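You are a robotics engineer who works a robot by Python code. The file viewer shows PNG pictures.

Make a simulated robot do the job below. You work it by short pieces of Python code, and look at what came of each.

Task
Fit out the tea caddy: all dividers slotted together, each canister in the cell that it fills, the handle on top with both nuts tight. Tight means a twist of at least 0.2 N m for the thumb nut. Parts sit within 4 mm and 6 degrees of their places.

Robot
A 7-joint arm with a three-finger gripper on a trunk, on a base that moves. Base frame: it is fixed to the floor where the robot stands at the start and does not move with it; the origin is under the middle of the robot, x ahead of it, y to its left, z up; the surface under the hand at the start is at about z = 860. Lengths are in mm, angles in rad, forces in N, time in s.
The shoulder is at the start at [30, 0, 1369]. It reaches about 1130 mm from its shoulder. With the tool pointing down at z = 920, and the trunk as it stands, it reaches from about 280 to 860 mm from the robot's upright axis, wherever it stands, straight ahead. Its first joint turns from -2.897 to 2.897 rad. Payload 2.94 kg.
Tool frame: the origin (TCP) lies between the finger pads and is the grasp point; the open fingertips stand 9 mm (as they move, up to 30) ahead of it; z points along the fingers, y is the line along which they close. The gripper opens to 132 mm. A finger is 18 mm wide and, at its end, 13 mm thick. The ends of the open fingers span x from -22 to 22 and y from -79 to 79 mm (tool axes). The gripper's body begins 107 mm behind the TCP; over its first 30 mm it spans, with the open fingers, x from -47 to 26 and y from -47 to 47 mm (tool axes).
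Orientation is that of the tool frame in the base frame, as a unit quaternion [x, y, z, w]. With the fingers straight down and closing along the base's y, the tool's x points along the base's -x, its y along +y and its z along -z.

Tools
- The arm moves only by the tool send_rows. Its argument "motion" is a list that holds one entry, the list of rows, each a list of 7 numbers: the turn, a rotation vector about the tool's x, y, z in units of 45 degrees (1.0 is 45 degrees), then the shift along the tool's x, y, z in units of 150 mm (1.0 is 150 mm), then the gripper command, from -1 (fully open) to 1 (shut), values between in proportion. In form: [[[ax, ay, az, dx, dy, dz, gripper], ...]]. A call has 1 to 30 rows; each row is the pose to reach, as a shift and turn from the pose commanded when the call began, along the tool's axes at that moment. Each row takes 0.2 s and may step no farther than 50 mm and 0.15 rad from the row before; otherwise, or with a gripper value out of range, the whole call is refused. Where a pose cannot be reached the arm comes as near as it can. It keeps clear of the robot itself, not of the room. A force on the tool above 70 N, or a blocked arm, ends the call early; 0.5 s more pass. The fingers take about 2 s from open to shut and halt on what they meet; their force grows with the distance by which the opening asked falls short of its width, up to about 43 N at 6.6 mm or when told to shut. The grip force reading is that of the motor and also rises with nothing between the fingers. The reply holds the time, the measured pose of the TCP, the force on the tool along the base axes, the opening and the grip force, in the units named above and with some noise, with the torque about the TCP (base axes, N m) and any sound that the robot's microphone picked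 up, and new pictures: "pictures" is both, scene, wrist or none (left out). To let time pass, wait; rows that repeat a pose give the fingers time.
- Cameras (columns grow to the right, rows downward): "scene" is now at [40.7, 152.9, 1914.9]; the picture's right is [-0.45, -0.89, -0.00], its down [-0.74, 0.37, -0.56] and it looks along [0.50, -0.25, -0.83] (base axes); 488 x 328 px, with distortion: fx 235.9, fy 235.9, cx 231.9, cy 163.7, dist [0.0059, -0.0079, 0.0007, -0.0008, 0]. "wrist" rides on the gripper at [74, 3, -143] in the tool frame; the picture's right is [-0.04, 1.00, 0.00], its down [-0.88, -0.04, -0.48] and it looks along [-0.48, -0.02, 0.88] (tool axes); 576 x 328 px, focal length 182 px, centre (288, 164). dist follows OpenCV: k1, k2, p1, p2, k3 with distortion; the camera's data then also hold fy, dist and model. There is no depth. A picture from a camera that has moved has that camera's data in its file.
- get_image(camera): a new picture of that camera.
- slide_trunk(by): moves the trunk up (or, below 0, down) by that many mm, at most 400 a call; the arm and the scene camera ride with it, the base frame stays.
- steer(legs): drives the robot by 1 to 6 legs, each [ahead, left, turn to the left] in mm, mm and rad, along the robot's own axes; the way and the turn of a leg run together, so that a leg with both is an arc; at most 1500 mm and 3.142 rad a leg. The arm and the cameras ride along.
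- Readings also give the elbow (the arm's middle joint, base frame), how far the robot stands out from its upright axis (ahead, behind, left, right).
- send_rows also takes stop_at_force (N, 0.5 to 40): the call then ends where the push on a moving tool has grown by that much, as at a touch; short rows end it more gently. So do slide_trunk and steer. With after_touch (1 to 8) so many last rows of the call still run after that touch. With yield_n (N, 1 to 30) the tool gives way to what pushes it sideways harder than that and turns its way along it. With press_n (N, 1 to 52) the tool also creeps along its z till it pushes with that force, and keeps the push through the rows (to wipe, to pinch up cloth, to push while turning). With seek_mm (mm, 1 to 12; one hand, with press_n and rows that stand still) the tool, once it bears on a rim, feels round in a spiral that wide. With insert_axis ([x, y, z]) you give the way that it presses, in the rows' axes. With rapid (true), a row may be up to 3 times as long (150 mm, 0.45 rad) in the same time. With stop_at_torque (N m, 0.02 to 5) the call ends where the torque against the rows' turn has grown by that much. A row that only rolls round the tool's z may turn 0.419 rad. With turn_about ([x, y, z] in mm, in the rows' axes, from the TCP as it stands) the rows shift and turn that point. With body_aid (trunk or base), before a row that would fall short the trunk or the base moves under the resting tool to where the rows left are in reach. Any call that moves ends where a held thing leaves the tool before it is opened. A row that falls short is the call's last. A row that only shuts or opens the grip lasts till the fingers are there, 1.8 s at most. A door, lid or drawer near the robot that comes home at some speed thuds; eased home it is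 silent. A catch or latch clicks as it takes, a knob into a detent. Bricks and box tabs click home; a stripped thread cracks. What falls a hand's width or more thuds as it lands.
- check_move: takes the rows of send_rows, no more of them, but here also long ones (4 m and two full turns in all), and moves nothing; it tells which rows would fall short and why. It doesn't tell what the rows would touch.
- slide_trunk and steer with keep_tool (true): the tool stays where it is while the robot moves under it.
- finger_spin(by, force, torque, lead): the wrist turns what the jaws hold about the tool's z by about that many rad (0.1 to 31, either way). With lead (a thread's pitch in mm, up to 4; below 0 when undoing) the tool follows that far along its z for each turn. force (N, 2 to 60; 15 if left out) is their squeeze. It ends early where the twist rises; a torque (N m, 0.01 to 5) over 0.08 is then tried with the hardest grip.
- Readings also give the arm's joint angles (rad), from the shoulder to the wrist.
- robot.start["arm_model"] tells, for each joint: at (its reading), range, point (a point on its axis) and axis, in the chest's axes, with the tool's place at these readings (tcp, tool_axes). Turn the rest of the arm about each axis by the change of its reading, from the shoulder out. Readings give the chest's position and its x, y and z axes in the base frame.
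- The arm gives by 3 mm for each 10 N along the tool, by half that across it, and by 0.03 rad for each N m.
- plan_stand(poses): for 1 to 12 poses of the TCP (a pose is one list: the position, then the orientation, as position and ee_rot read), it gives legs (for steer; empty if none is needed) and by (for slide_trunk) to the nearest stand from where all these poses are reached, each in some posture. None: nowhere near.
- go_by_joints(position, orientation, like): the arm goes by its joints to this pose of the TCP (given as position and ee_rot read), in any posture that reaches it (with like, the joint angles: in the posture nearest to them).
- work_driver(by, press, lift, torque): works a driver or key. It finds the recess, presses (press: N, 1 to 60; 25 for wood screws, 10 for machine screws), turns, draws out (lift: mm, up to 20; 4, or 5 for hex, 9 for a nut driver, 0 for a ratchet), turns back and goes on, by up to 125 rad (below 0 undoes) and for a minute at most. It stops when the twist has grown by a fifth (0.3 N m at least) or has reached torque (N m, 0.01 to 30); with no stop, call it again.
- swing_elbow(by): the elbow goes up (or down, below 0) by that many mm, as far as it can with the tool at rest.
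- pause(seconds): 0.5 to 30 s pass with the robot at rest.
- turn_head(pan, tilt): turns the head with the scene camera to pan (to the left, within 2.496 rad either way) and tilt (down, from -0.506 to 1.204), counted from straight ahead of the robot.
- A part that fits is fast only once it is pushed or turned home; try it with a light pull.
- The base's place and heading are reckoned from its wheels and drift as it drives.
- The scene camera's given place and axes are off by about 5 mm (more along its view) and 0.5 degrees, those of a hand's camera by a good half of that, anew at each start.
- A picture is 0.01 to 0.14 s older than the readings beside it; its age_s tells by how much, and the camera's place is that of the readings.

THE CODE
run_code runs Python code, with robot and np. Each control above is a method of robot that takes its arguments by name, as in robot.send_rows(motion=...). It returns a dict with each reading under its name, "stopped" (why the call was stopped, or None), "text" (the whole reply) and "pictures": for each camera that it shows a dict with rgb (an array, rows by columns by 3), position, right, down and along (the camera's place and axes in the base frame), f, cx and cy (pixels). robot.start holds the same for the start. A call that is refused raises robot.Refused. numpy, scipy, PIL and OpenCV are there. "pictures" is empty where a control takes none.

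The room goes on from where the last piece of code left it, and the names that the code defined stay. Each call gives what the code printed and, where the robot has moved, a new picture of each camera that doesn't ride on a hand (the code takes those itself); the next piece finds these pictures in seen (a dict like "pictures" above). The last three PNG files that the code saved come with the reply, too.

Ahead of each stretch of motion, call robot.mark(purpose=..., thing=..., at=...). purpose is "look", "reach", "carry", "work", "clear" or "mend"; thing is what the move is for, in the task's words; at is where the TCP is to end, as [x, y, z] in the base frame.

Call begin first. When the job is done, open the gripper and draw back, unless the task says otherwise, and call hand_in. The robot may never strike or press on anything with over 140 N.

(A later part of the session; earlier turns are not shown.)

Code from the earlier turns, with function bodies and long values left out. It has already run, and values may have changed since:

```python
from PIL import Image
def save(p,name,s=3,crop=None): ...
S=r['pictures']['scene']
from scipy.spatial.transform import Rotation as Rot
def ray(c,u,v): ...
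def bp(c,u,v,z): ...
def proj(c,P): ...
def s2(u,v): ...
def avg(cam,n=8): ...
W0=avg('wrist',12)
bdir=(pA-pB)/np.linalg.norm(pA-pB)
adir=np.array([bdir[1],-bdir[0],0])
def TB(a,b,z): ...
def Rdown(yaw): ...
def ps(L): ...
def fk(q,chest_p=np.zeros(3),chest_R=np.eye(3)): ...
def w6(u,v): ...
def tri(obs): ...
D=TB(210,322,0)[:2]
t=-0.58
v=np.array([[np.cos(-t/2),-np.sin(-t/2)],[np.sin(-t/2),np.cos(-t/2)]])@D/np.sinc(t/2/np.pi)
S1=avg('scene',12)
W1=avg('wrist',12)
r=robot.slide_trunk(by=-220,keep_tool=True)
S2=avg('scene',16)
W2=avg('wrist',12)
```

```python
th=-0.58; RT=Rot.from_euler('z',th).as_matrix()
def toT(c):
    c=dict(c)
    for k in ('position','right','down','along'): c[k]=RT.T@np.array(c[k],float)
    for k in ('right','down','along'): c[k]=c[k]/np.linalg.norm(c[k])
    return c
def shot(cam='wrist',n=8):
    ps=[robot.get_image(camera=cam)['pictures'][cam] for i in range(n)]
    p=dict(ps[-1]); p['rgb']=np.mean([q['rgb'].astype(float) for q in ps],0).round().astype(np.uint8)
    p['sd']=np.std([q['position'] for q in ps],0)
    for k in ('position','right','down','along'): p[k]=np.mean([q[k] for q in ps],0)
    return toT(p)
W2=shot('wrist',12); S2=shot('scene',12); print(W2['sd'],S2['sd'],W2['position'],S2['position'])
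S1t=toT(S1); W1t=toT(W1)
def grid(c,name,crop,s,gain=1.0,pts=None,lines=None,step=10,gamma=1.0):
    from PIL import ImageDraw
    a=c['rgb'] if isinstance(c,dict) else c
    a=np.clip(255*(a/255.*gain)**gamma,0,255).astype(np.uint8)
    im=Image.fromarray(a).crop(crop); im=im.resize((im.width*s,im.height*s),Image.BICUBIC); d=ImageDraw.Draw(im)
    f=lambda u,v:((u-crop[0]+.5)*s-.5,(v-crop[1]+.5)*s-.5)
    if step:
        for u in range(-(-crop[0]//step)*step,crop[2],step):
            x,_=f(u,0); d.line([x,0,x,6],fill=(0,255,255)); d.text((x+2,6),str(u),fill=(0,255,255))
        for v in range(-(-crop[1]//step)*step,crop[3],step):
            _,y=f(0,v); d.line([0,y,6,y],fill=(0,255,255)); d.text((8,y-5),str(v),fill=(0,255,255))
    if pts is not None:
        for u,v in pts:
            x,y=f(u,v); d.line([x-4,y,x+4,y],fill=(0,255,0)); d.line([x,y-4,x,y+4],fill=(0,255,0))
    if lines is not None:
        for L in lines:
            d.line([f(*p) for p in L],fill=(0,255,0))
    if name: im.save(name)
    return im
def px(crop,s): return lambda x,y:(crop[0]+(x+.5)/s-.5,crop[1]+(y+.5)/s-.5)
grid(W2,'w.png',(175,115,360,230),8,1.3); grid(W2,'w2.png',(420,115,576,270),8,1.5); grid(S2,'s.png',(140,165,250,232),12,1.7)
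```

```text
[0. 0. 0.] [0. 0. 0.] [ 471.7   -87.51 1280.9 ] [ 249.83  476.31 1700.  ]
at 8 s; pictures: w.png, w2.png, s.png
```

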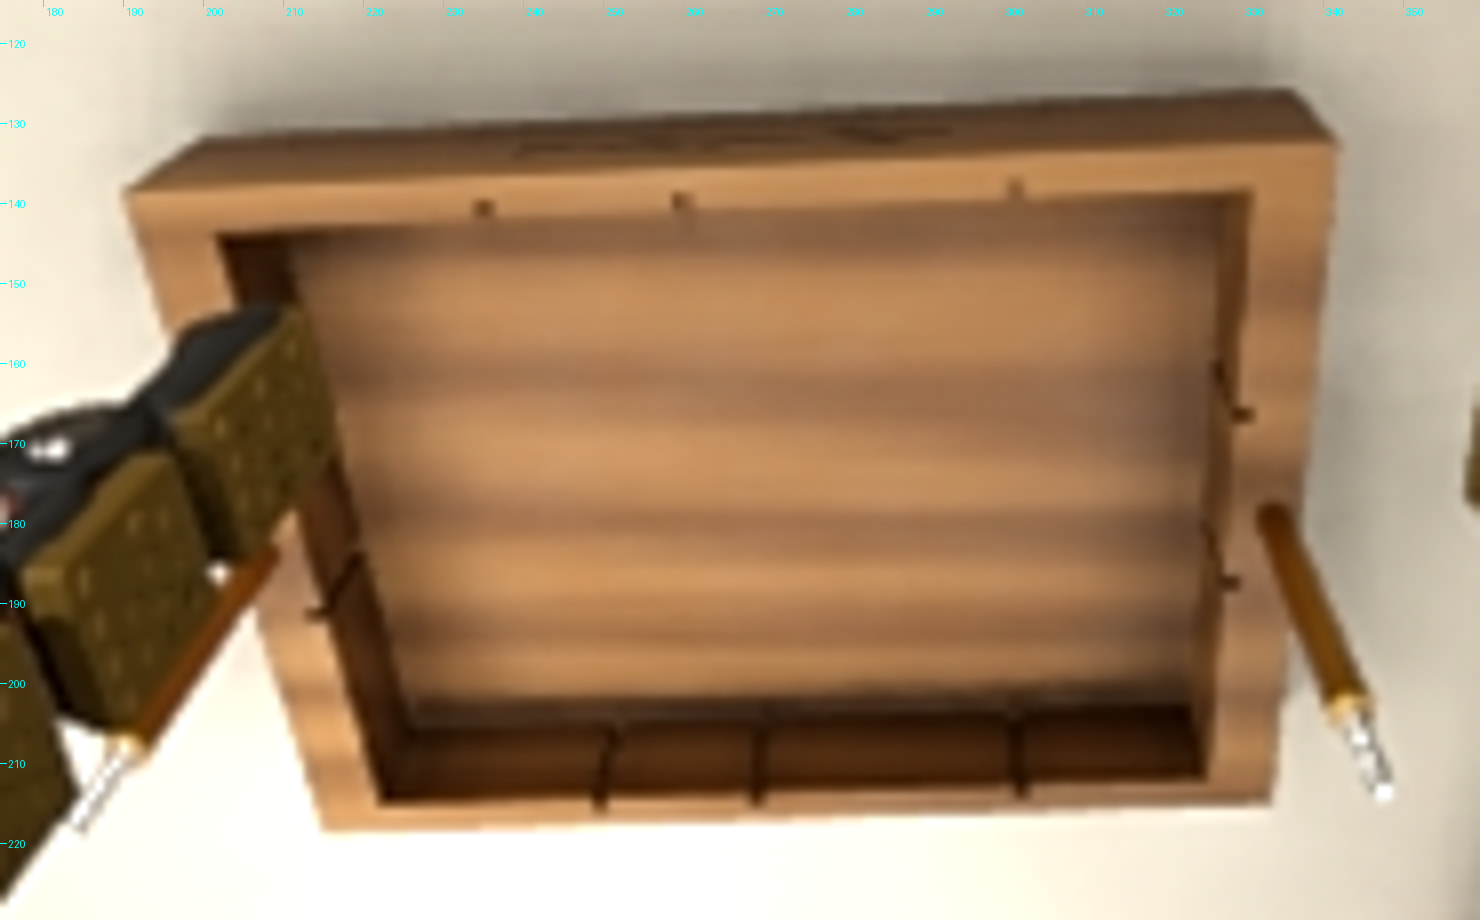

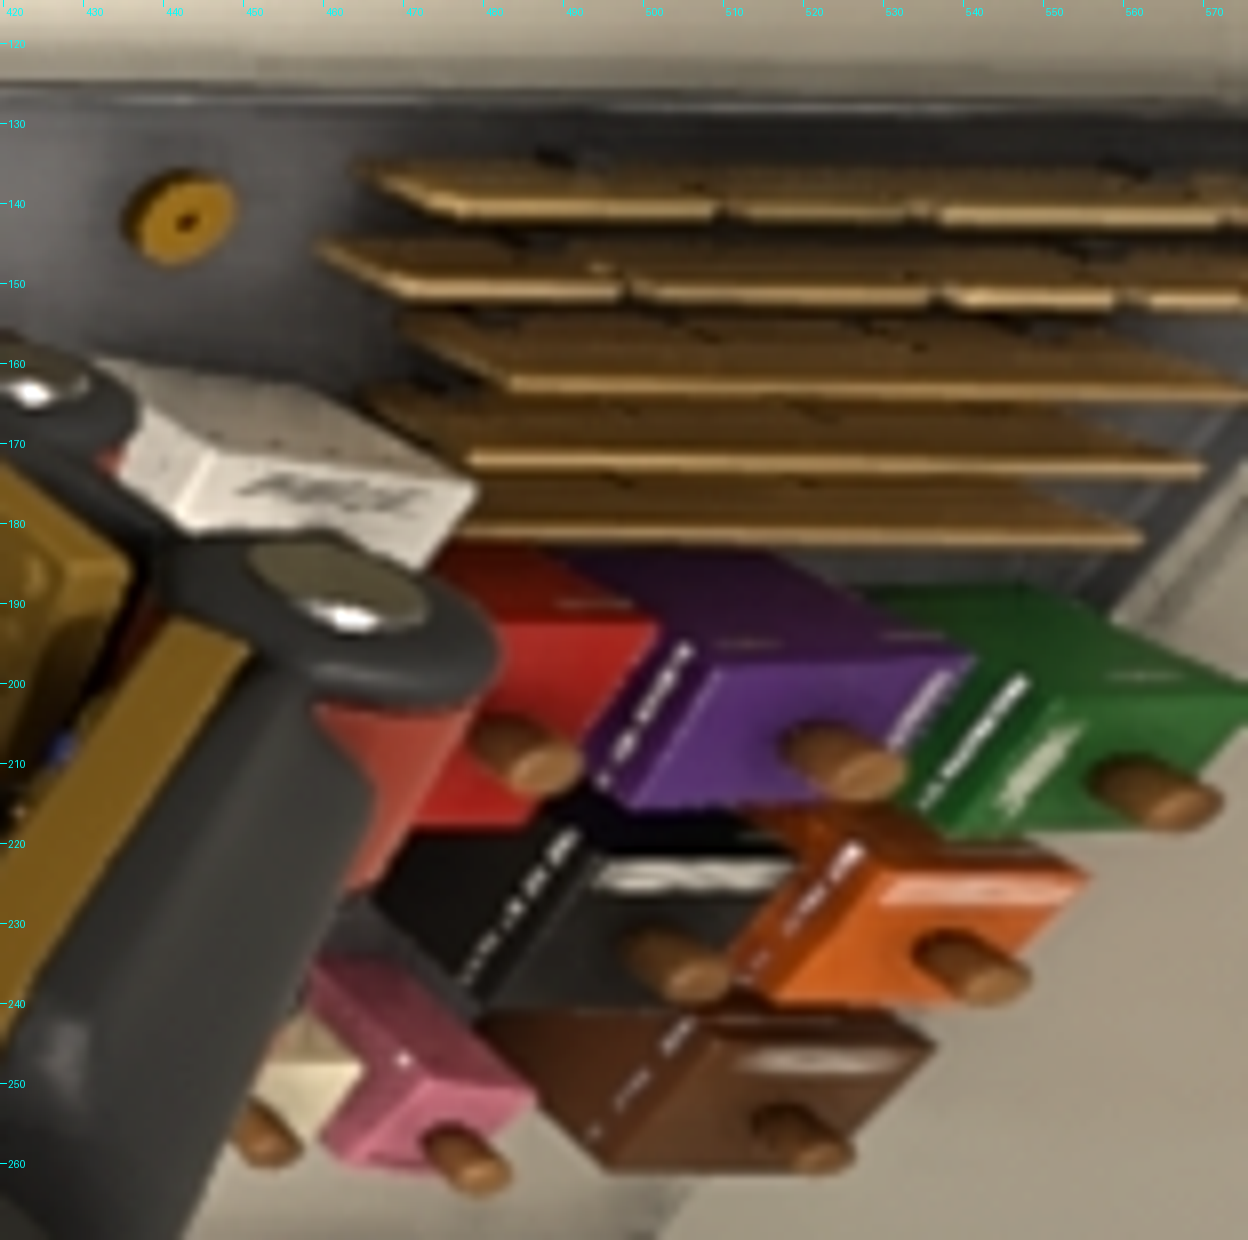

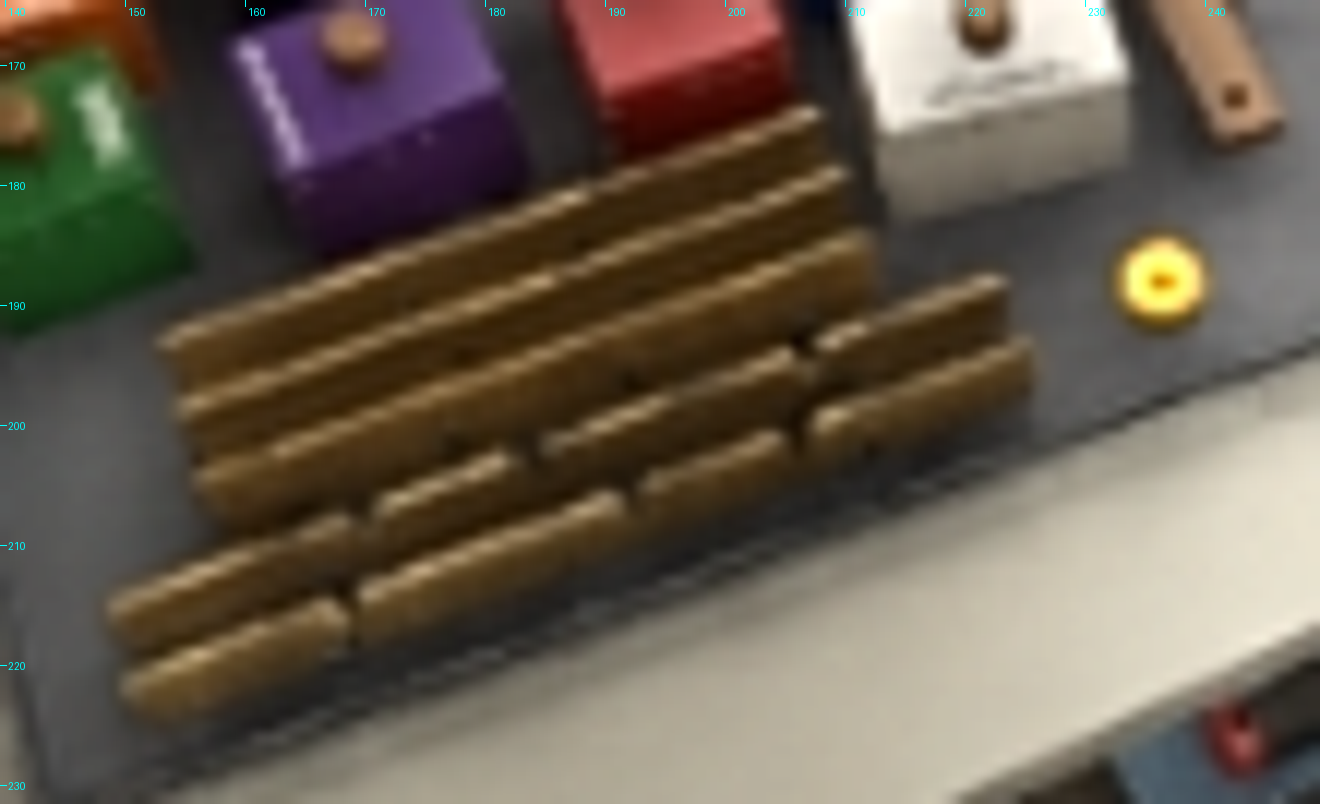

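```python
pw=px((175,115),8); pw2=px((420,115),8); psn=px((140,165),12); ps8=px((90,90),8)
def T2(n,a,b): print(n,*tri([a,b]))
T2('L1 right top',(W2,*pw2(455,208)),(S2,*psn(1028,342)))
T2('L1 slot',(W2,*pw2(725,211)),(S2,*psn(798,428)))
T2('L1 slot2',(W2,*pw2(925,214)),(S2,*psn(632,490)))
T2('L2 right top',(W2,*pw2(398,287)),(S2,*psn(1003,277)))
T2('L2 slot',(W2,*pw2(632,291)),(S2,*psn(803,347)))
T2('L2 slot2',(W2,*pw2(938,296)),(S2,*psn(530,452)))
T2('S2 left',(W2,*pw2(1203,469)),(S2,*psn(178,410)))
T2('S3 left',(W2,*pw2(1140,541)),(S2,*psn(160,343)))
T2('S1 right',(W2,*pw2(512,381)),(S2,*psn(868,234)))
T2('nut',(W2,*pw2(187,222)),(S2,*psn(1163,281)))
T2('purple knob',(W2,*pw2(868,774)),(S2,*ps8(635,624)))
T2('brown knob',(W2,*pw2(820,1155)),(S2,*ps8(355,413)))
T2('tray FL',(W2,*pw(1338,140)),(S2,890/3-.33,503/3-.33))
T2('tray FR',(W2,*pw(122,189)),(S2,1081/3-.33,421/3-.33))
T2('tray BR',(W2,*pw(322,830)),(S2,978/3-.33,323/3-.33))
T2('tray BL',(W2,*pw(1272,803)),(S2,803/3-.33,394/3-.33))
T2('post',(W2,*pw(1385,792)),(S2,868/3-.33,385/3-.33))
T2('shelf',(S1t,83,125),(S2,122/3,203/3))
for z in (905,915):
  print(z)
  for n,(x,y) in dict(FL=(1338,140),FR=(122,189),BR=(322,830),BL=(1272,803),iFL=(1252,190),iFR=(217,234),iBR=(377,803),iBL=(1208,780),g1=(1015,189),g2=(682,203),g3=(484,209),h1=(1242,414),h2=(1229,583)).items(): print(n,bp(W2,*pw(x,y),z)[:2],end='; ')
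  print()
  for n,(x,y) in dict(L1r=(1028,342),L1l=(125,690),L2r=(1003,277),L2l=(108,608),S1r=(868,234),S1l=(197,478),S3r=(820,110),S3l=(160,343)).items(): print(n,bp(S2,*psn(x,y),z)[:2],end='; ')
  print()
```

```text
L1 right top [625.83 323.73 904.34] [[-0.0, -0.5], [-0.1, -0.3]]
L1 slot [629.56 399.58 903.83] [[-0.0, -0.3], [-0.1, -0.2]]
L1 slot2 [631.3  452.67 905.82] [[-0.0, -0.2], [-0.1, -0.1]]
L2 right top [650.7  320.85 902.4 ] [[-0.0, -0.4], [-0.1, -0.2]]
L2 slot [654.25 387.63 903.15] [[-0.0, -0.0], [-0.0, -0.0]]
L2 slot2 [658.1  476.26 902.72] [[-0.0, -0.2], [-0.0, -0.1]]
S2 left [710.05 567.59 916.94] [[-0.0, -0.1], [-0.0, -0.0]]
S3 left [735.07 566.52 916.77] [[-0.0, -0.2], [-0.0, -0.1]]
S1 right [676.95 355.13 913.34] [[-0.0, -0.0], [-0.0, -0.0]]
nut [636.86 270.75 882.94] [[-0.0, -0.5], [-0.1, -0.3]]
purple knob [792.56 479.3  951.89] [[-0.0, -0.2], [-0.0, -0.1]]
brown knob [975.87 569.26 953.  ] [[0.0, 0.3], [0.0, 0.2]]
tray FL [598.22  23.08 913.81] [[0.1, 0.9], [0.3, 0.4]]
tray FR [ 594.18 -291.29  927.59] [[-0.3, -0.8], [-0.3, -0.3]]
tray BR [ 816.53 -287.48  927.67] [[0.2, -0.3], [0.0, -0.2]]
tray BL [821.64  26.45 914.43] [[0.2, -1.7], [-0.1, -1.0]]
post [ 708.54   14.61 1033.53] [[0.0, -0.4], [-0.0, -0.2]]
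shelf [ 966.71  686.04 1328.65] [[-0.1, 0.0], [0.1, -0.0]]
905
FL [599.12  25.29]; FR [ 603.84 -304.16]; BR [ 839.92 -301.04]; BL [836.89  29.35]; iFL [612.67   3.43]; iFR [ 617.59 -281.64]; iBR [ 827.95 -279.37]; iBL [825.72   6.5 ]; g1 [610.59 -61.18]; g2 [ 612.1  -152.27]; g3 [ 612.33 -206.69]; h1 [682.6    6.42]; h2 [743.54   7.3 ]; 
L1r [624.26 323.9 ]; L1l [636.33 606.65]; L2r [648.5  321.41]; L2l [663.13 604.7 ]; S1r [681.42 353.85]; S1l [692.25 569.86]; S3r [731.16 349.86]; S3l [741.84 567.87]; 
915
FL [595.73  22.29]; FR [ 600.32 -298.4 ]; BR [ 830.12 -295.36]; BL [827.18  26.24]; iFL [608.92   1.01]; iFR [ 613.71 -276.48]; iBR [ 818.47 -274.27]; iBL [816.3    3.99]; g1 [606.89 -61.88]; g2 [ 608.36 -150.55]; g3 [ 608.59 -203.52]; h1 [676.99   3.92]; h2 [736.31   4.78]; 
L1r [619.55 325.82]; L1l [631.47 605.02]; L2r [643.49 323.36]; L2l [657.93 603.08]; S1r [675.99 355.39]; S1l [686.68 568.68]; S3r [725.11 351.45]; S3l [735.65 566.72];
at 8 s; pictures: none, as the robot has not moved
```

```python
from scipy.spatial.transform import Slerp
R0=Rot.from_quat([0,1,0,0]).as_matrix()
def RY(deg): return Rot.from_euler('z',deg,degrees=True).as_matrix()@R0
def camR(c):
    M=np.stack([c['right'],c['down'],c['along']],1); U,_,V=np.linalg.svd(M); return U@V
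def rd(r): return RT.T@np.array(r['position']), RT.T@Rot.from_quat(r['ee_rot']).as_matrix()
PAIRS=[(rd(robot.start),toT(W0)),(rd(r),W2)]
def handeye():
    t=np.mean([R.T@(c['position']-p) for (p,R),c in PAIRS],0)
    Rm=Rot.from_matrix([R.T@camR(c) for (p,R),c in PAIRS]).mean().as_matrix(); return t,Rm
HEt,HER=handeye(); print(HEt,HER.T.round(4))
def tool_of(c):
    R=camR(c)@HER.T; return np.array(c['position'])-R@HEt,R
def now(): return tool_of(toT(robot.get_image(camera='wrist')['pictures']['wrist']))
def yawtilt(R):
    y=np.degrees(np.arctan2(-R[1,0],-R[0,0])); return y, np.degrees(Rot.from_matrix(RY(y).T@R).as_rotvec())[:2]
G={'g':-1.0}
def gw(w): return float(np.clip(1-w/66.,-1,1))
def mark(purpose,thing,at): robot.mark(purpose=purpose,thing=thing,at=[float(x) for x in RT@np.array(at,float)])
def fillet(P,rad):
    P=[np.array(p,float) for p in P]; out=[P[0]]
    for i in range(1,len(P)-1):
        a,b,c=P[i-1],P[i],P[i+1]; la=np.linalg.norm(b-a); lc=np.linalg.norm(c-b)
        ra=min(rad,la*(0.5 if i>1 else 0.7)); rc=min(rad,lc*(0.5 if i<len(P)-2 else 0.7))
        s=b+(a-b)/la*ra; e=b+(c-b)/lc*rc
        for t in np.linspace(0,1,12): out.append((1-t)**2*s+2*t*(1-t)*b+t*t*e)
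    out.append(P[-1]); return np.array(out)
def plan(P,R1=None,w=None,v=42,rad=50,rs=(0,1),gs=(0,1),dyaw=None,n=None,start=None,hold=0):
    p0,Rs=start if start is not None else now()
    if R1 is None: R1=Rs
    C=fillet([p0]+list(P),rad); s=np.r_[0,np.cumsum(np.linalg.norm(np.diff(C,axis=0),axis=1))]; L=max(s[-1],1e-6)
    if dyaw is None: dyaw=(yawtilt(R1)[0]-yawtilt(Rs)[0]+180)%360-180
    Rz=lambda d:Rot.from_euler('z',d,degrees=True).as_matrix()
    res=Rot.from_matrix((Rz(dyaw)@Rs).T@R1).as_rotvec()
    g0=G['g']; g1=g0 if w is None else gw(w)
    def build(n):
        k=np.arange(1,n+1); sp=np.minimum(np.minimum(k,n+1-k)/3.,1); u=np.cumsum(sp)/sp.sum(); out=[]
        for ui in u:
            p=np.array([np.interp(ui*L,s,C[:,j]) for j in range(3)])
            f=np.clip((ui-rs[0])/(rs[1]-rs[0]),0,1); R=Rz(dyaw*f)@Rs@Rot.from_rotvec(res*f).as_matrix()
            out.append((p,R,g0+(g1-g0)*np.clip((ui-gs[0])/(gs[1]-gs[0]),0,1)))
        return out
    if n is None:
        for n in range(1,90):
            o=build(n); q=[(p0,Rs,0)]+o
            if max(np.linalg.norm(q[i+1][0]-q[i][0]) for i in range(n))<=v and max(Rot.from_matrix(q[i][1].T@q[i+1][1]).magnitude() for i in range(n))<=0.145: break
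    o=build(n); return (p0,Rs),o+[o[-1]]*hold
def torows(st,o):
    p0,Rs=st
    return [[float(x) for x in np.r_[Rot.from_matrix(Rs.T@R).as_rotvec()/(np.pi/4),Rs.T@(p-p0)/150.,g]] for p,R,g in o]
LAST={}
def rep(r):
    p,R=now(); y,t=yawtilt(R)
    print('t',r['clock'],'p',p,'yaw %.2f'%y,'tilt',t,'F',RT.T@np.array(r['ft_force']),'M',RT.T@np.array(r['ft_torque']),'w',r['gripper_width'],'gf',r['grasp_force'],'stop',r['stopped'])
    known=('clock','position','ee_rot','ft_','gripper_width','grasp_force','joint angles','elbow','trunk travel','robot x','stands out','chest','head pan')
    for l in r['text'].split('\n'):
        if not l.startswith(known): print('   >',l)
    LAST['r']=r
def run(st,o,quiet=False,**kw):
    while o:
        part,o=o[:30],o[30:]
        r=robot.send_rows(motion=[torows(st,part)],**kw); G['g']=float(part[-1][2]); st=part[-1][:2]
        if r['stopped']: break
    LAST['r']=r
    if not quiet: rep(r)
    return r
def move(P,R1=None,w=None,kw={},quiet=False,**k):
    st,o=plan(P,R1,w,**k); return run(st,o,quiet,**kw)
def check(P,R1=None,**k):
    st,o=plan(P,R1,**k); print(len(o),robot.check_move(motion=[torows(st,o[::-1][::2][::-1] if len(o)>30 else o)])['text'])
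tgt=[631,465,1000]
check([[600,300,1090],tgt],RY(87.6),rad=150)
mark('reach','long divider',tgt)
r=move([[600,300,1090],tgt],RY(87.6),w=17,rad=150,gs=(0,.6)); print(r['joint angles'])
W3=shot(); PAIRS.append((rd(r),W3)); S3=shot('scene'); print(rd(r)[0])
grid(W3,'w.png',(0,0,576,328),3,1.4,step=50); grid(S3,'s.png',(90,90,290,250),7,1.5)
```

```text
[  73.79    2.35 -143.06] [[-0.04  1.   -0.  ]
 [-0.88 -0.04 -0.48]
 [-0.47 -0.02  0.88]]
16 every row is in reach
t 12.5 p [ 628.14  465.73 1002.04] yaw 87.49 tilt [-0.13 -0.  ] F [0.03 0.86 0.  ] M [ 0.    0.   -0.02] w 16.7 gf 0.1 stop None
   > joints allow a turn about the tool's z of: [4.189, -1.745]
[-0.339, -0.169, 0.656, 1.93, 0.002, 0.726, -1.176]
[ 629.19  464.59 1001.  ]
at 13 s; pictures: scene, w.png, s.png
```

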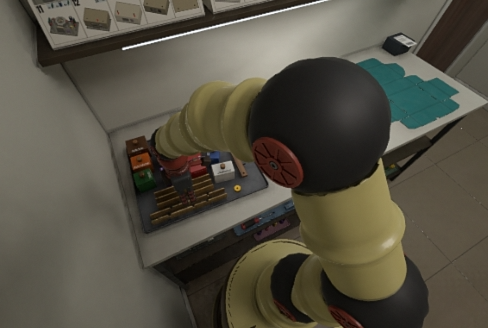

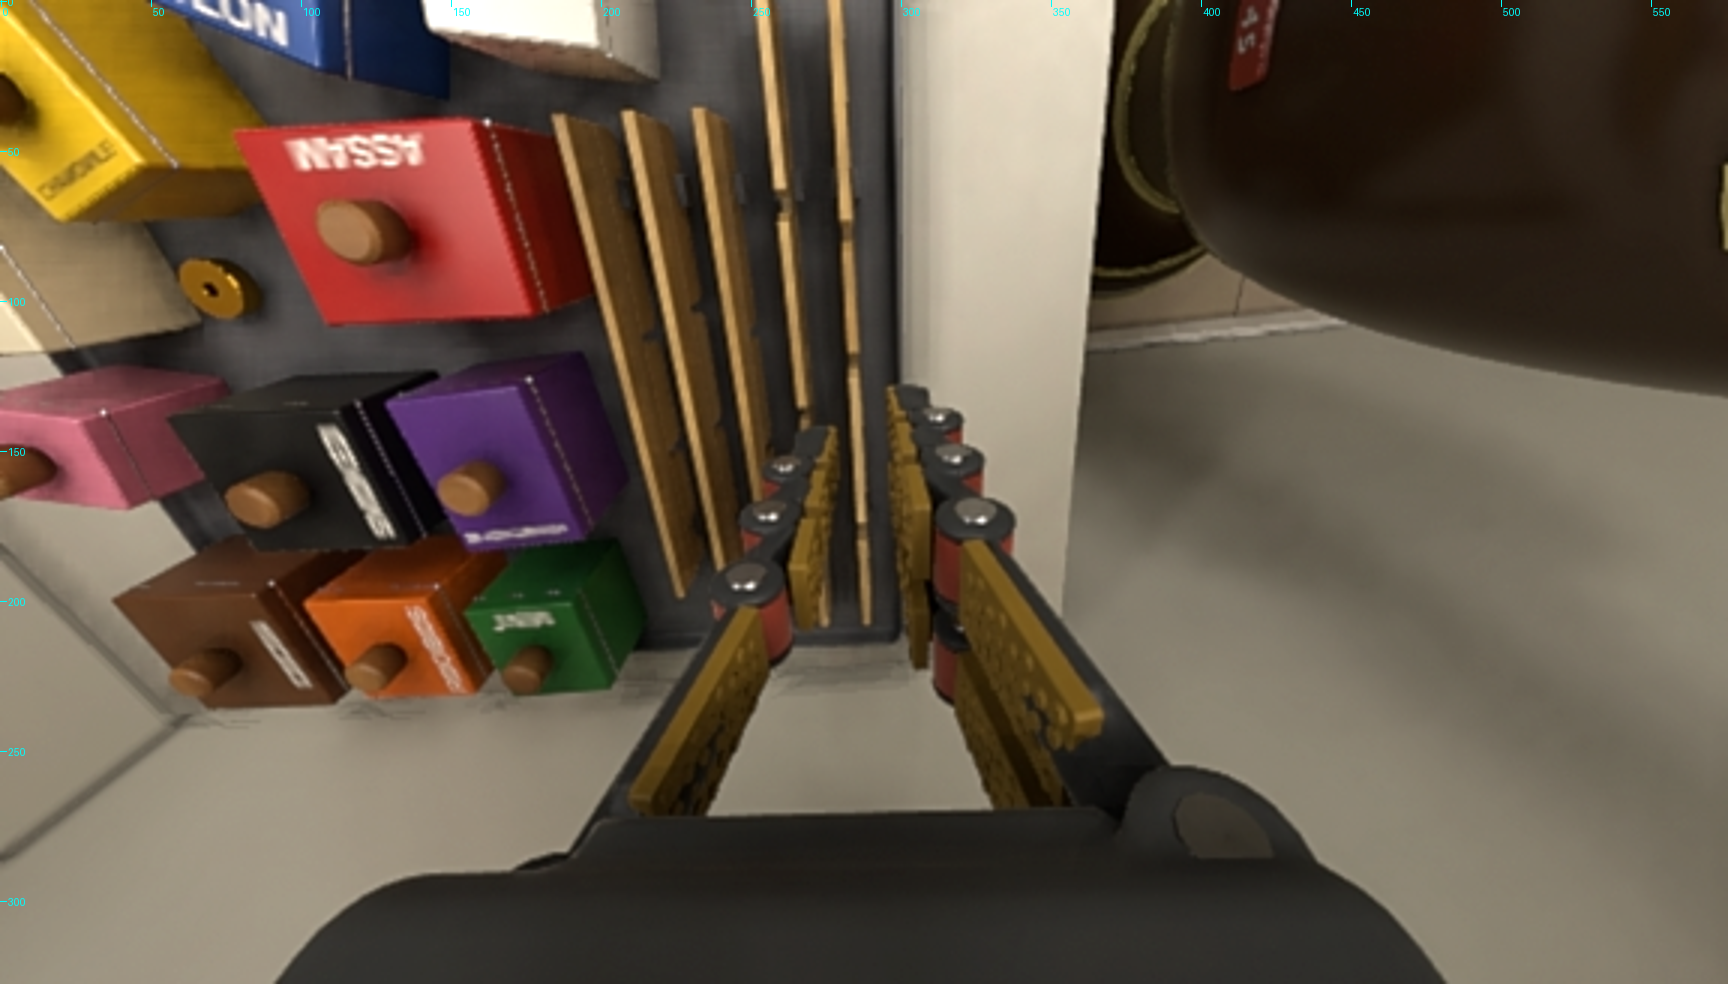

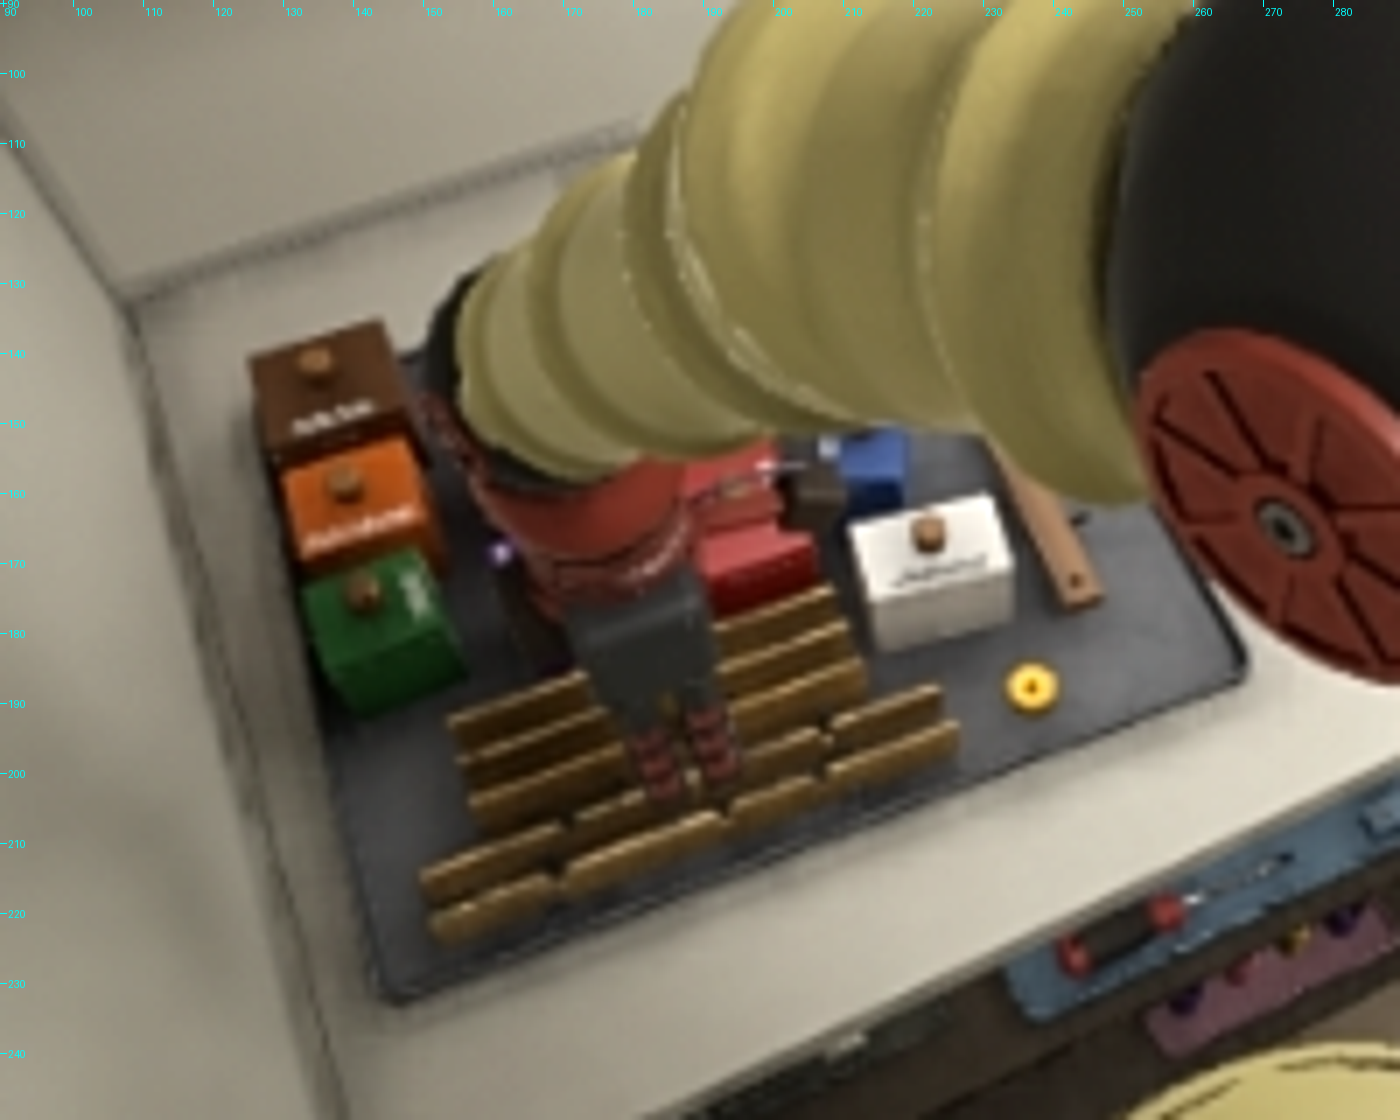

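```python
print(W3['sd'],now()[0])
for i in range(2):
    r=robot.pause(seconds=0.5); c=shot(n=1); print(rd(r)[0],tool_of(c)[0],yawtilt(rd(r)[1]),yawtilt(tool_of(c)[1])); PAIRS.append((rd(r),c))
W3=shot(n=12)
grid(W3,'w.png',(225,115,355,235),10,1.6); grid(W3,'w2.png',(175,0,305,130),9,1.6)
```

```text
[0. 0. 0.] [ 628.14  465.73 1002.04]
[ 629.69  464.56 1001.3 ] [ 628.69  465.73 1002.33] (np.float64(87.48903773387218), array([-0.1 , -0.05])) (np.float64(87.49111818360187), array([-0.14,  0.01]))
[ 629.69  464.56 1001.3 ] [ 628.69  465.73 1002.33] (np.float64(87.48903773387218), array([-0.1 , -0.05])) (np.float64(87.49309527111065), array([-0.14,  0.  ]))
at 14 s; pictures: scene, w.png, w2.png
```

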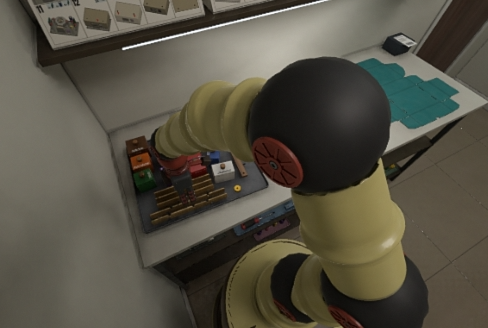

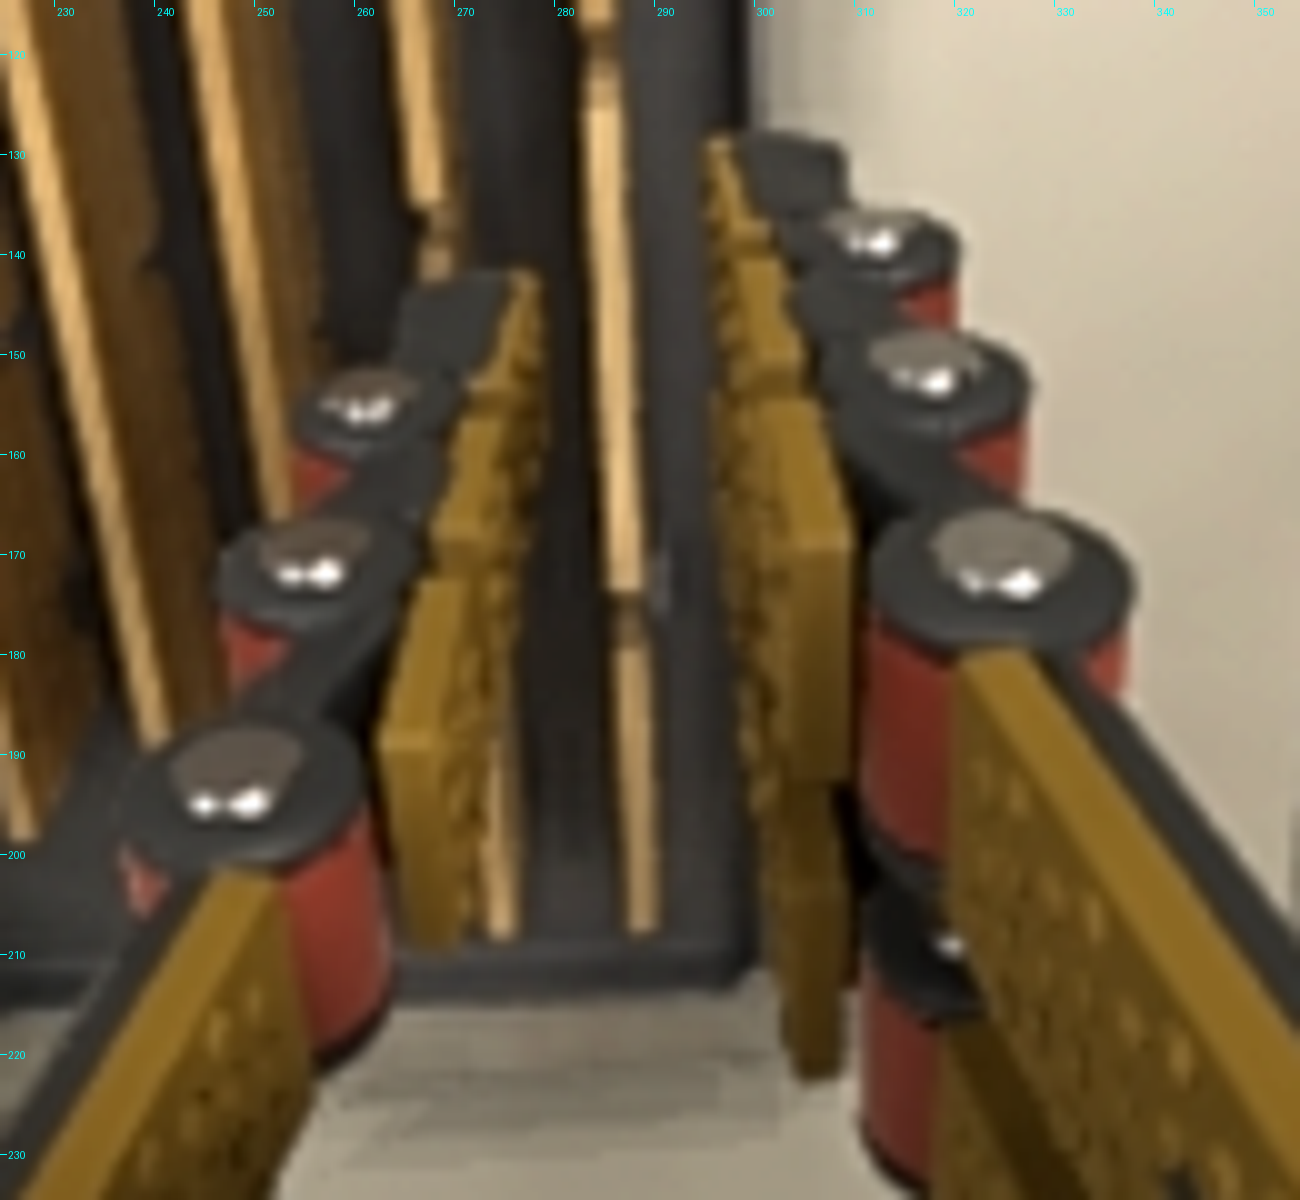

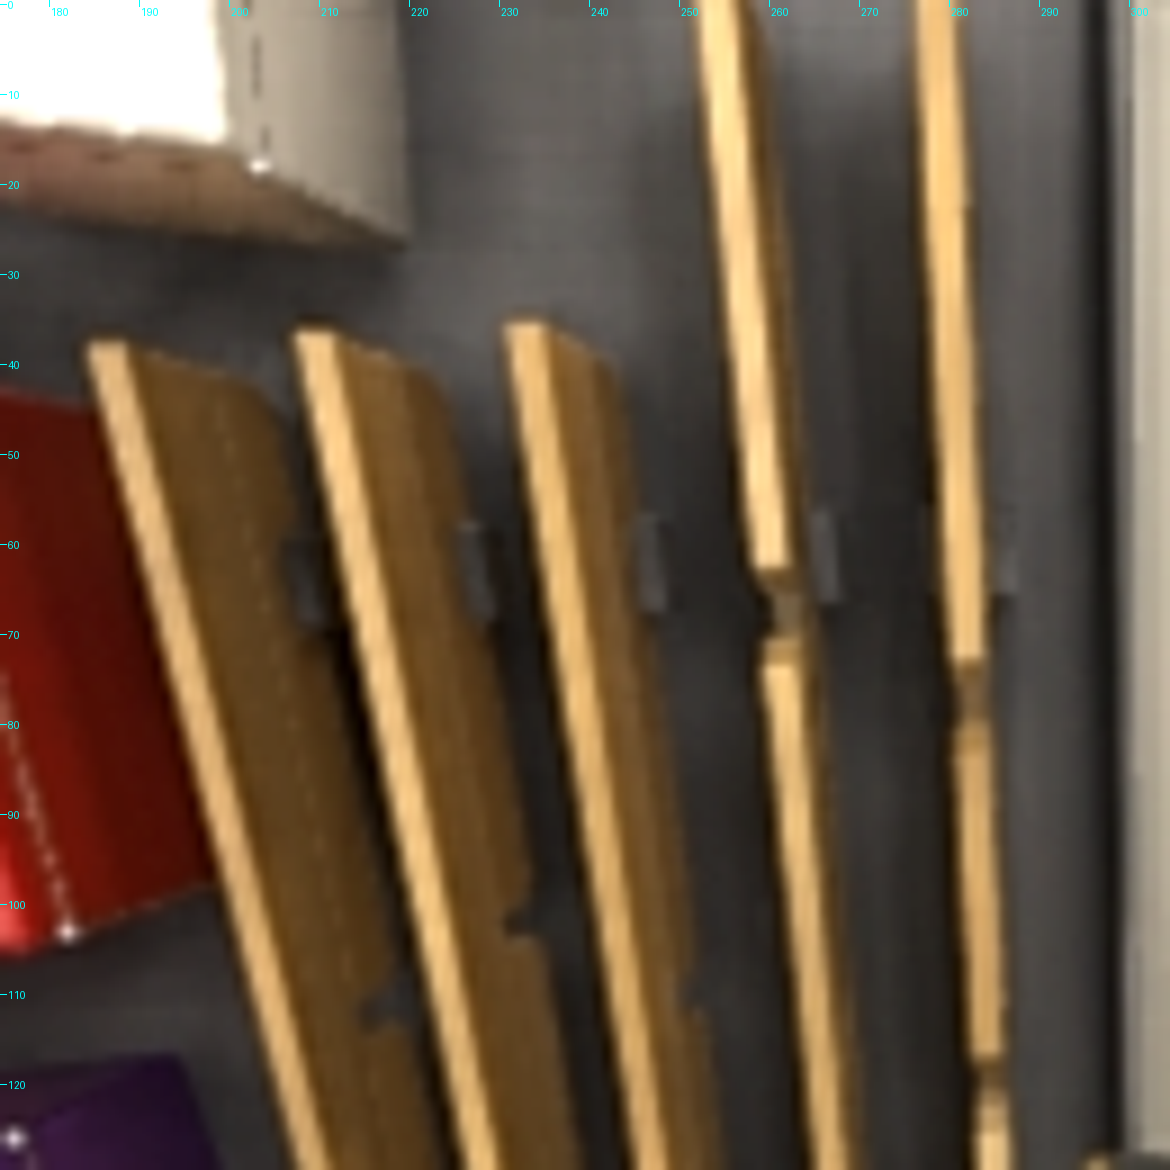

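```python
PAIRS=[PAIRS[0],PAIRS[-1]]
for (p,R),c in PAIRS: print(R.T@(c['position']-p),Rot.from_matrix(R.T@camR(c)).as_rotvec(degrees=True))
HEt,HER=handeye()
def toolcam():
    return dict(position=HEt,right=HER[:,0],down=HER[:,1],along=HER[:,2],f=181.9,cx=288.,cy=164.)
def bpax(c,u,v,ax,val):
    d=ray(c,u,v); p=np.array(c['position']); return p+d*(val-p[ax])/d[ax]
pa=px((225,115),10); pb=px((175,0),9); TC=toolcam()
print('tips',bpax(TC,*pa(705,138),0,22),bpax(TC,*pa(540,270),0,9),bpax(TC,*pa(845,148),0,22),bpax(TC,*pa(405,280),0,9))
print('pad tops',bpax(TC,*pa(785,545),0,22),bpax(TC,*pa(430,742),0,9))
print('knuckles',bpax(TC,*pa(958,240),0,22),bpax(TC,*pa(295,410),0,9),bpax(TC,*pa(1030,385),0,22),bpax(TC,*pa(218,570),0,9))
def T3(n,*o): print(n,*tri(o))
T3('L1 slot1',(W3,*pb(968,703)),(W2,*pw2(725,211)))
T3('L1 slot2',(W3,*pa(601,52)),(W2,*pw2(925,214)))
T3('L2 slot1',(W3,*pb(774,615)),(W2,*pw2(632,291)))
T3('L2 slot2',(W3,*pa(428,228)),(W2,*pw2(938,296)))
T3('S1 right',(W3,*pb(524,322)),(W2,*pw2(512,381)))
T3('S3 left',(W3,*pa(22,838)),(W2,*pw2(1140,541)))
T3('L1 left',(W3,*pa(642,934)),(S2,*psn(125,690)))
for z in (903,):
    for n,uv in dict(a=pb(938,5),b=pb(965,650),c=pa(603,120),d=pa(622,585),e=pa(642,934),w1=pb(925,300),w2=pb(968,300)).items(): print(n,bp(W3,*uv,z))
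print(now())
```

```text
[  74.59    2.55 -143.25] [-21.97 -22.82  90.34]
[  72.52    3.29 -144.16] [-21.97 -22.7   90.42]
tips [22.    7.59 21.24] [ 9.   -8.76 22.74] [22.   20.13 16.51] [  9.   -21.83  21.53]
pad tops [ 22.     9.37 -54.82] [  9.   -11.99 -54.42]
knuckles [22.   26.5  -7.95] [  9.   -27.9   -6.97] [ 22.    26.94 -35.09] [  9.   -29.13 -32.93]
L1 slot1 [631.12 404.15 900.68] [[-0.4, -0.1], [0.2, -0.2]]
L1 slot2 [632.35 454.76 904.59] [[0.0, 0.0], [-0.0, -0.0]]
L2 slot1 [655.5  391.52 900.12] [[-0.3, -0.0], [0.1, -0.1]]
L2 slot2 [659.15 478.23 901.6 ] [[0.0, 0.0], [-0.0, -0.0]]
S1 right [678.55 358.78 910.33] [[-0.1, -0.0], [0.0, -0.1]]
S3 left [736.4  569.46 915.31] [[-0.2, 0.0], [0.0, -0.1]]
L1 left [638.7  607.74 903.39] [[0.7, -0.6], [-0.4, -0.3]]
a [626.71 332.77 903.  ]
b [630.36 397.84 903.  ]
c [633.03 464.46 903.  ]
d [637.1  538.41 903.  ]
e [640.01 609.44 903.  ]
w1 [631.3  359.79 903.  ]
w2 [626.11 360.24 903.  ]
(array([ 629.28,  465.51, 1001.7 ]), array([[-0.04, -1.  , -0.  ],
       [-1.  ,  0.04,  0.  ],
       [-0.  ,  0.  , -1.  ]]))
at 14 s; pictures: none, as the robot has not moved
```

```python
T3('white bottom',(W3,*pb(408,243)),(S2,*psn(893,222)))
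T3('purple bottom',(W3,*pb(178,1053)),(S2,*psn(528,190)))
T3('green bottom',(W3,618/3-.33,538/3-.33),(S2,*psn(197,268)))
T3('nut2',(W3,210/3-.33,288/3-.33),(S2,*ps8(738,458)))
T3('L1 bottom right',(W2,*pw2(352,163)),(S2,*psn(1030,385)))
# vertical-edge heights from W2
def zfrom(c,u,v,xy):
    d=ray(c,u,v); p=c['position']; t=((np.array(xy)-p[:2])@d[:2])/(d[:2]@d[:2]); q=p+t*d; return q[2],np.linalg.norm(q[:2]-xy)
top=bp(W2,*pw2(455,208),903); print(top,zfrom(W2,*pw2(352,163),top[:2]))
top=bp(W2,*pw2(398,287),903); print(top,zfrom(W2,*pw2(312,243),top[:2]))
top=bp(W2,*pw2(512,381),914); print(top,zfrom(W2,*pw2(395,318),top[:2]))
for z in (910,915,920):
    t=bp(W2,*pw(377,803),z); t2=bp(W2,*pw(122,189),z); print(z,'floor',zfrom(W2,*pw(412,728),t[:2]),'table',zfrom(W2,*pw(203,138),t2[:2]))
```

```text
white bottom [702.71 340.47 866.33] [[-0.6, -1.9], [-0.4, 0.2]]
purple bottom [764.98 445.65 873.98] [[0.8, -0.5], [-0.2, -0.3]]
green bottom [780.23 552.81 878.16] [[0.1, -0.0], [-0.0, -0.0]]
nut2 [913.76 399.51 890.95] [[-2.8, -1.7], [-0.4, 0.5]]
L1 bottom right [625.64 323.37 871.45] [[0.0, 0.0], [0.0, 0.0]]
[627.61 325.76 903.  ] (np.float64(868.6218482612401), np.float64(1.1064064587308269))
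[651.3 320.6 903. ] (np.float64(872.5207155308619), np.float64(1.027282447043705))
[676.64 354.37 914.  ] (np.float64(874.6342842271183), np.float64(1.4326465817704384))
910 floor (np.float64(871.8763747324986), np.float64(0.572304598971046)) table (np.float64(862.0551780711612), np.float64(1.8929859616251543))
915 floor (np.float64(877.3903087479679), np.float64(0.5645895194486953)) table (np.float64(867.701508914095), np.float64(1.8674671430537237))
920 floor (np.float64(882.904242763437), np.float64(0.5568744399263444)) table (np.float64(873.347839757029), np.float64(1.8419483244822932))
at 14 s; pictures: none, as the robot has not moved
```

```python
mark('reach','long divider',[632.3,467,914])
r=move([[632.3,467,942]],RY(87.25),w=12,v=25,hold=1)
W4=shot(n=12); print(rd(r)[0])
grid(W4,'w.png',(200,0,376,280),5,1.6)
```

```text
t 14.8 p [632.96 466.4  940.92] yaw 87.53 tilt [ 0.31 -0.08] F [ 0.5  -0.03 -0.4 ] M [ 0.    0.   -0.01] w 11.7 gf 0.4 stop None
   > joints allow a turn about the tool's z of: [4.189, -1.745]
[631.97 465.81 941.  ]
at 15 s; pictures: scene, w.png
```

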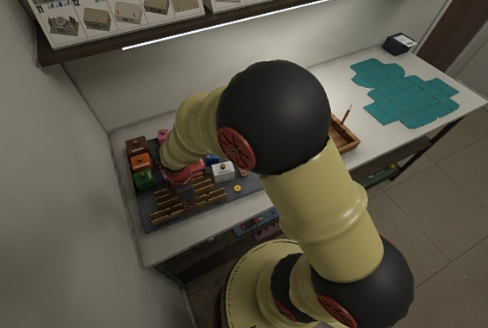

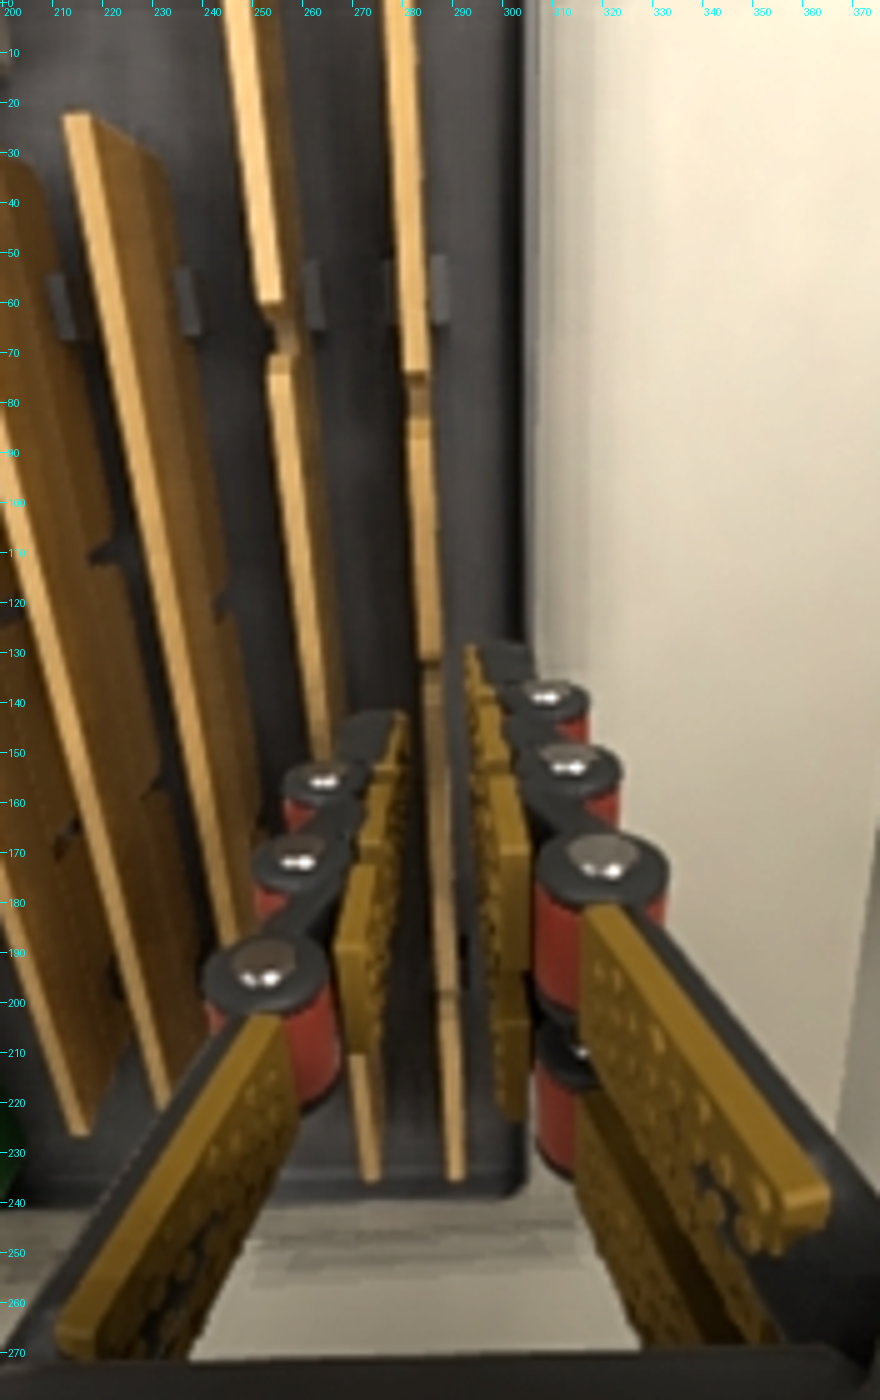

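```python
def grip(w,quiet=False,**kw):
    g=gw(w) if w>0 else 1.0
    r=robot.send_rows(motion=[[[0,0,0,0,0,0,g]]],**kw); G['g']=g
    if not quiet: rep(r)
    return r
r=move([[632.6,467,914]],RY(87.35),v=12,kw=dict(stop_at_force=8))
r=grip(0)
W5=shot(n=12)
grid(W5,'w.png',(200,0,376,280),5,1.6)
```

```text
t 16.3 p [632.51 466.18 914.34] yaw 87.20 tilt [0.04 0.05] F [0.28 0.3  0.6 ] M [-0.01  0.03 -0.02] w 11.7 gf 0.1 stop None
   > joints allow a turn about the tool's z of: [4.014, -1.745]
t 17.7 p [631.61 465.53 914.19] yaw 87.18 tilt [0.17 0.17] F [1.42 0.57 0.4 ] M [ 0.   -0.06 -0.02] w 4.1 gf 40.6 stop None
   > mean force: [0.51, -0.37, 0.03]
   > joints allow a turn about the tool's z of: [4.014, -1.745]
at 18 s; pictures: scene, w.png
```

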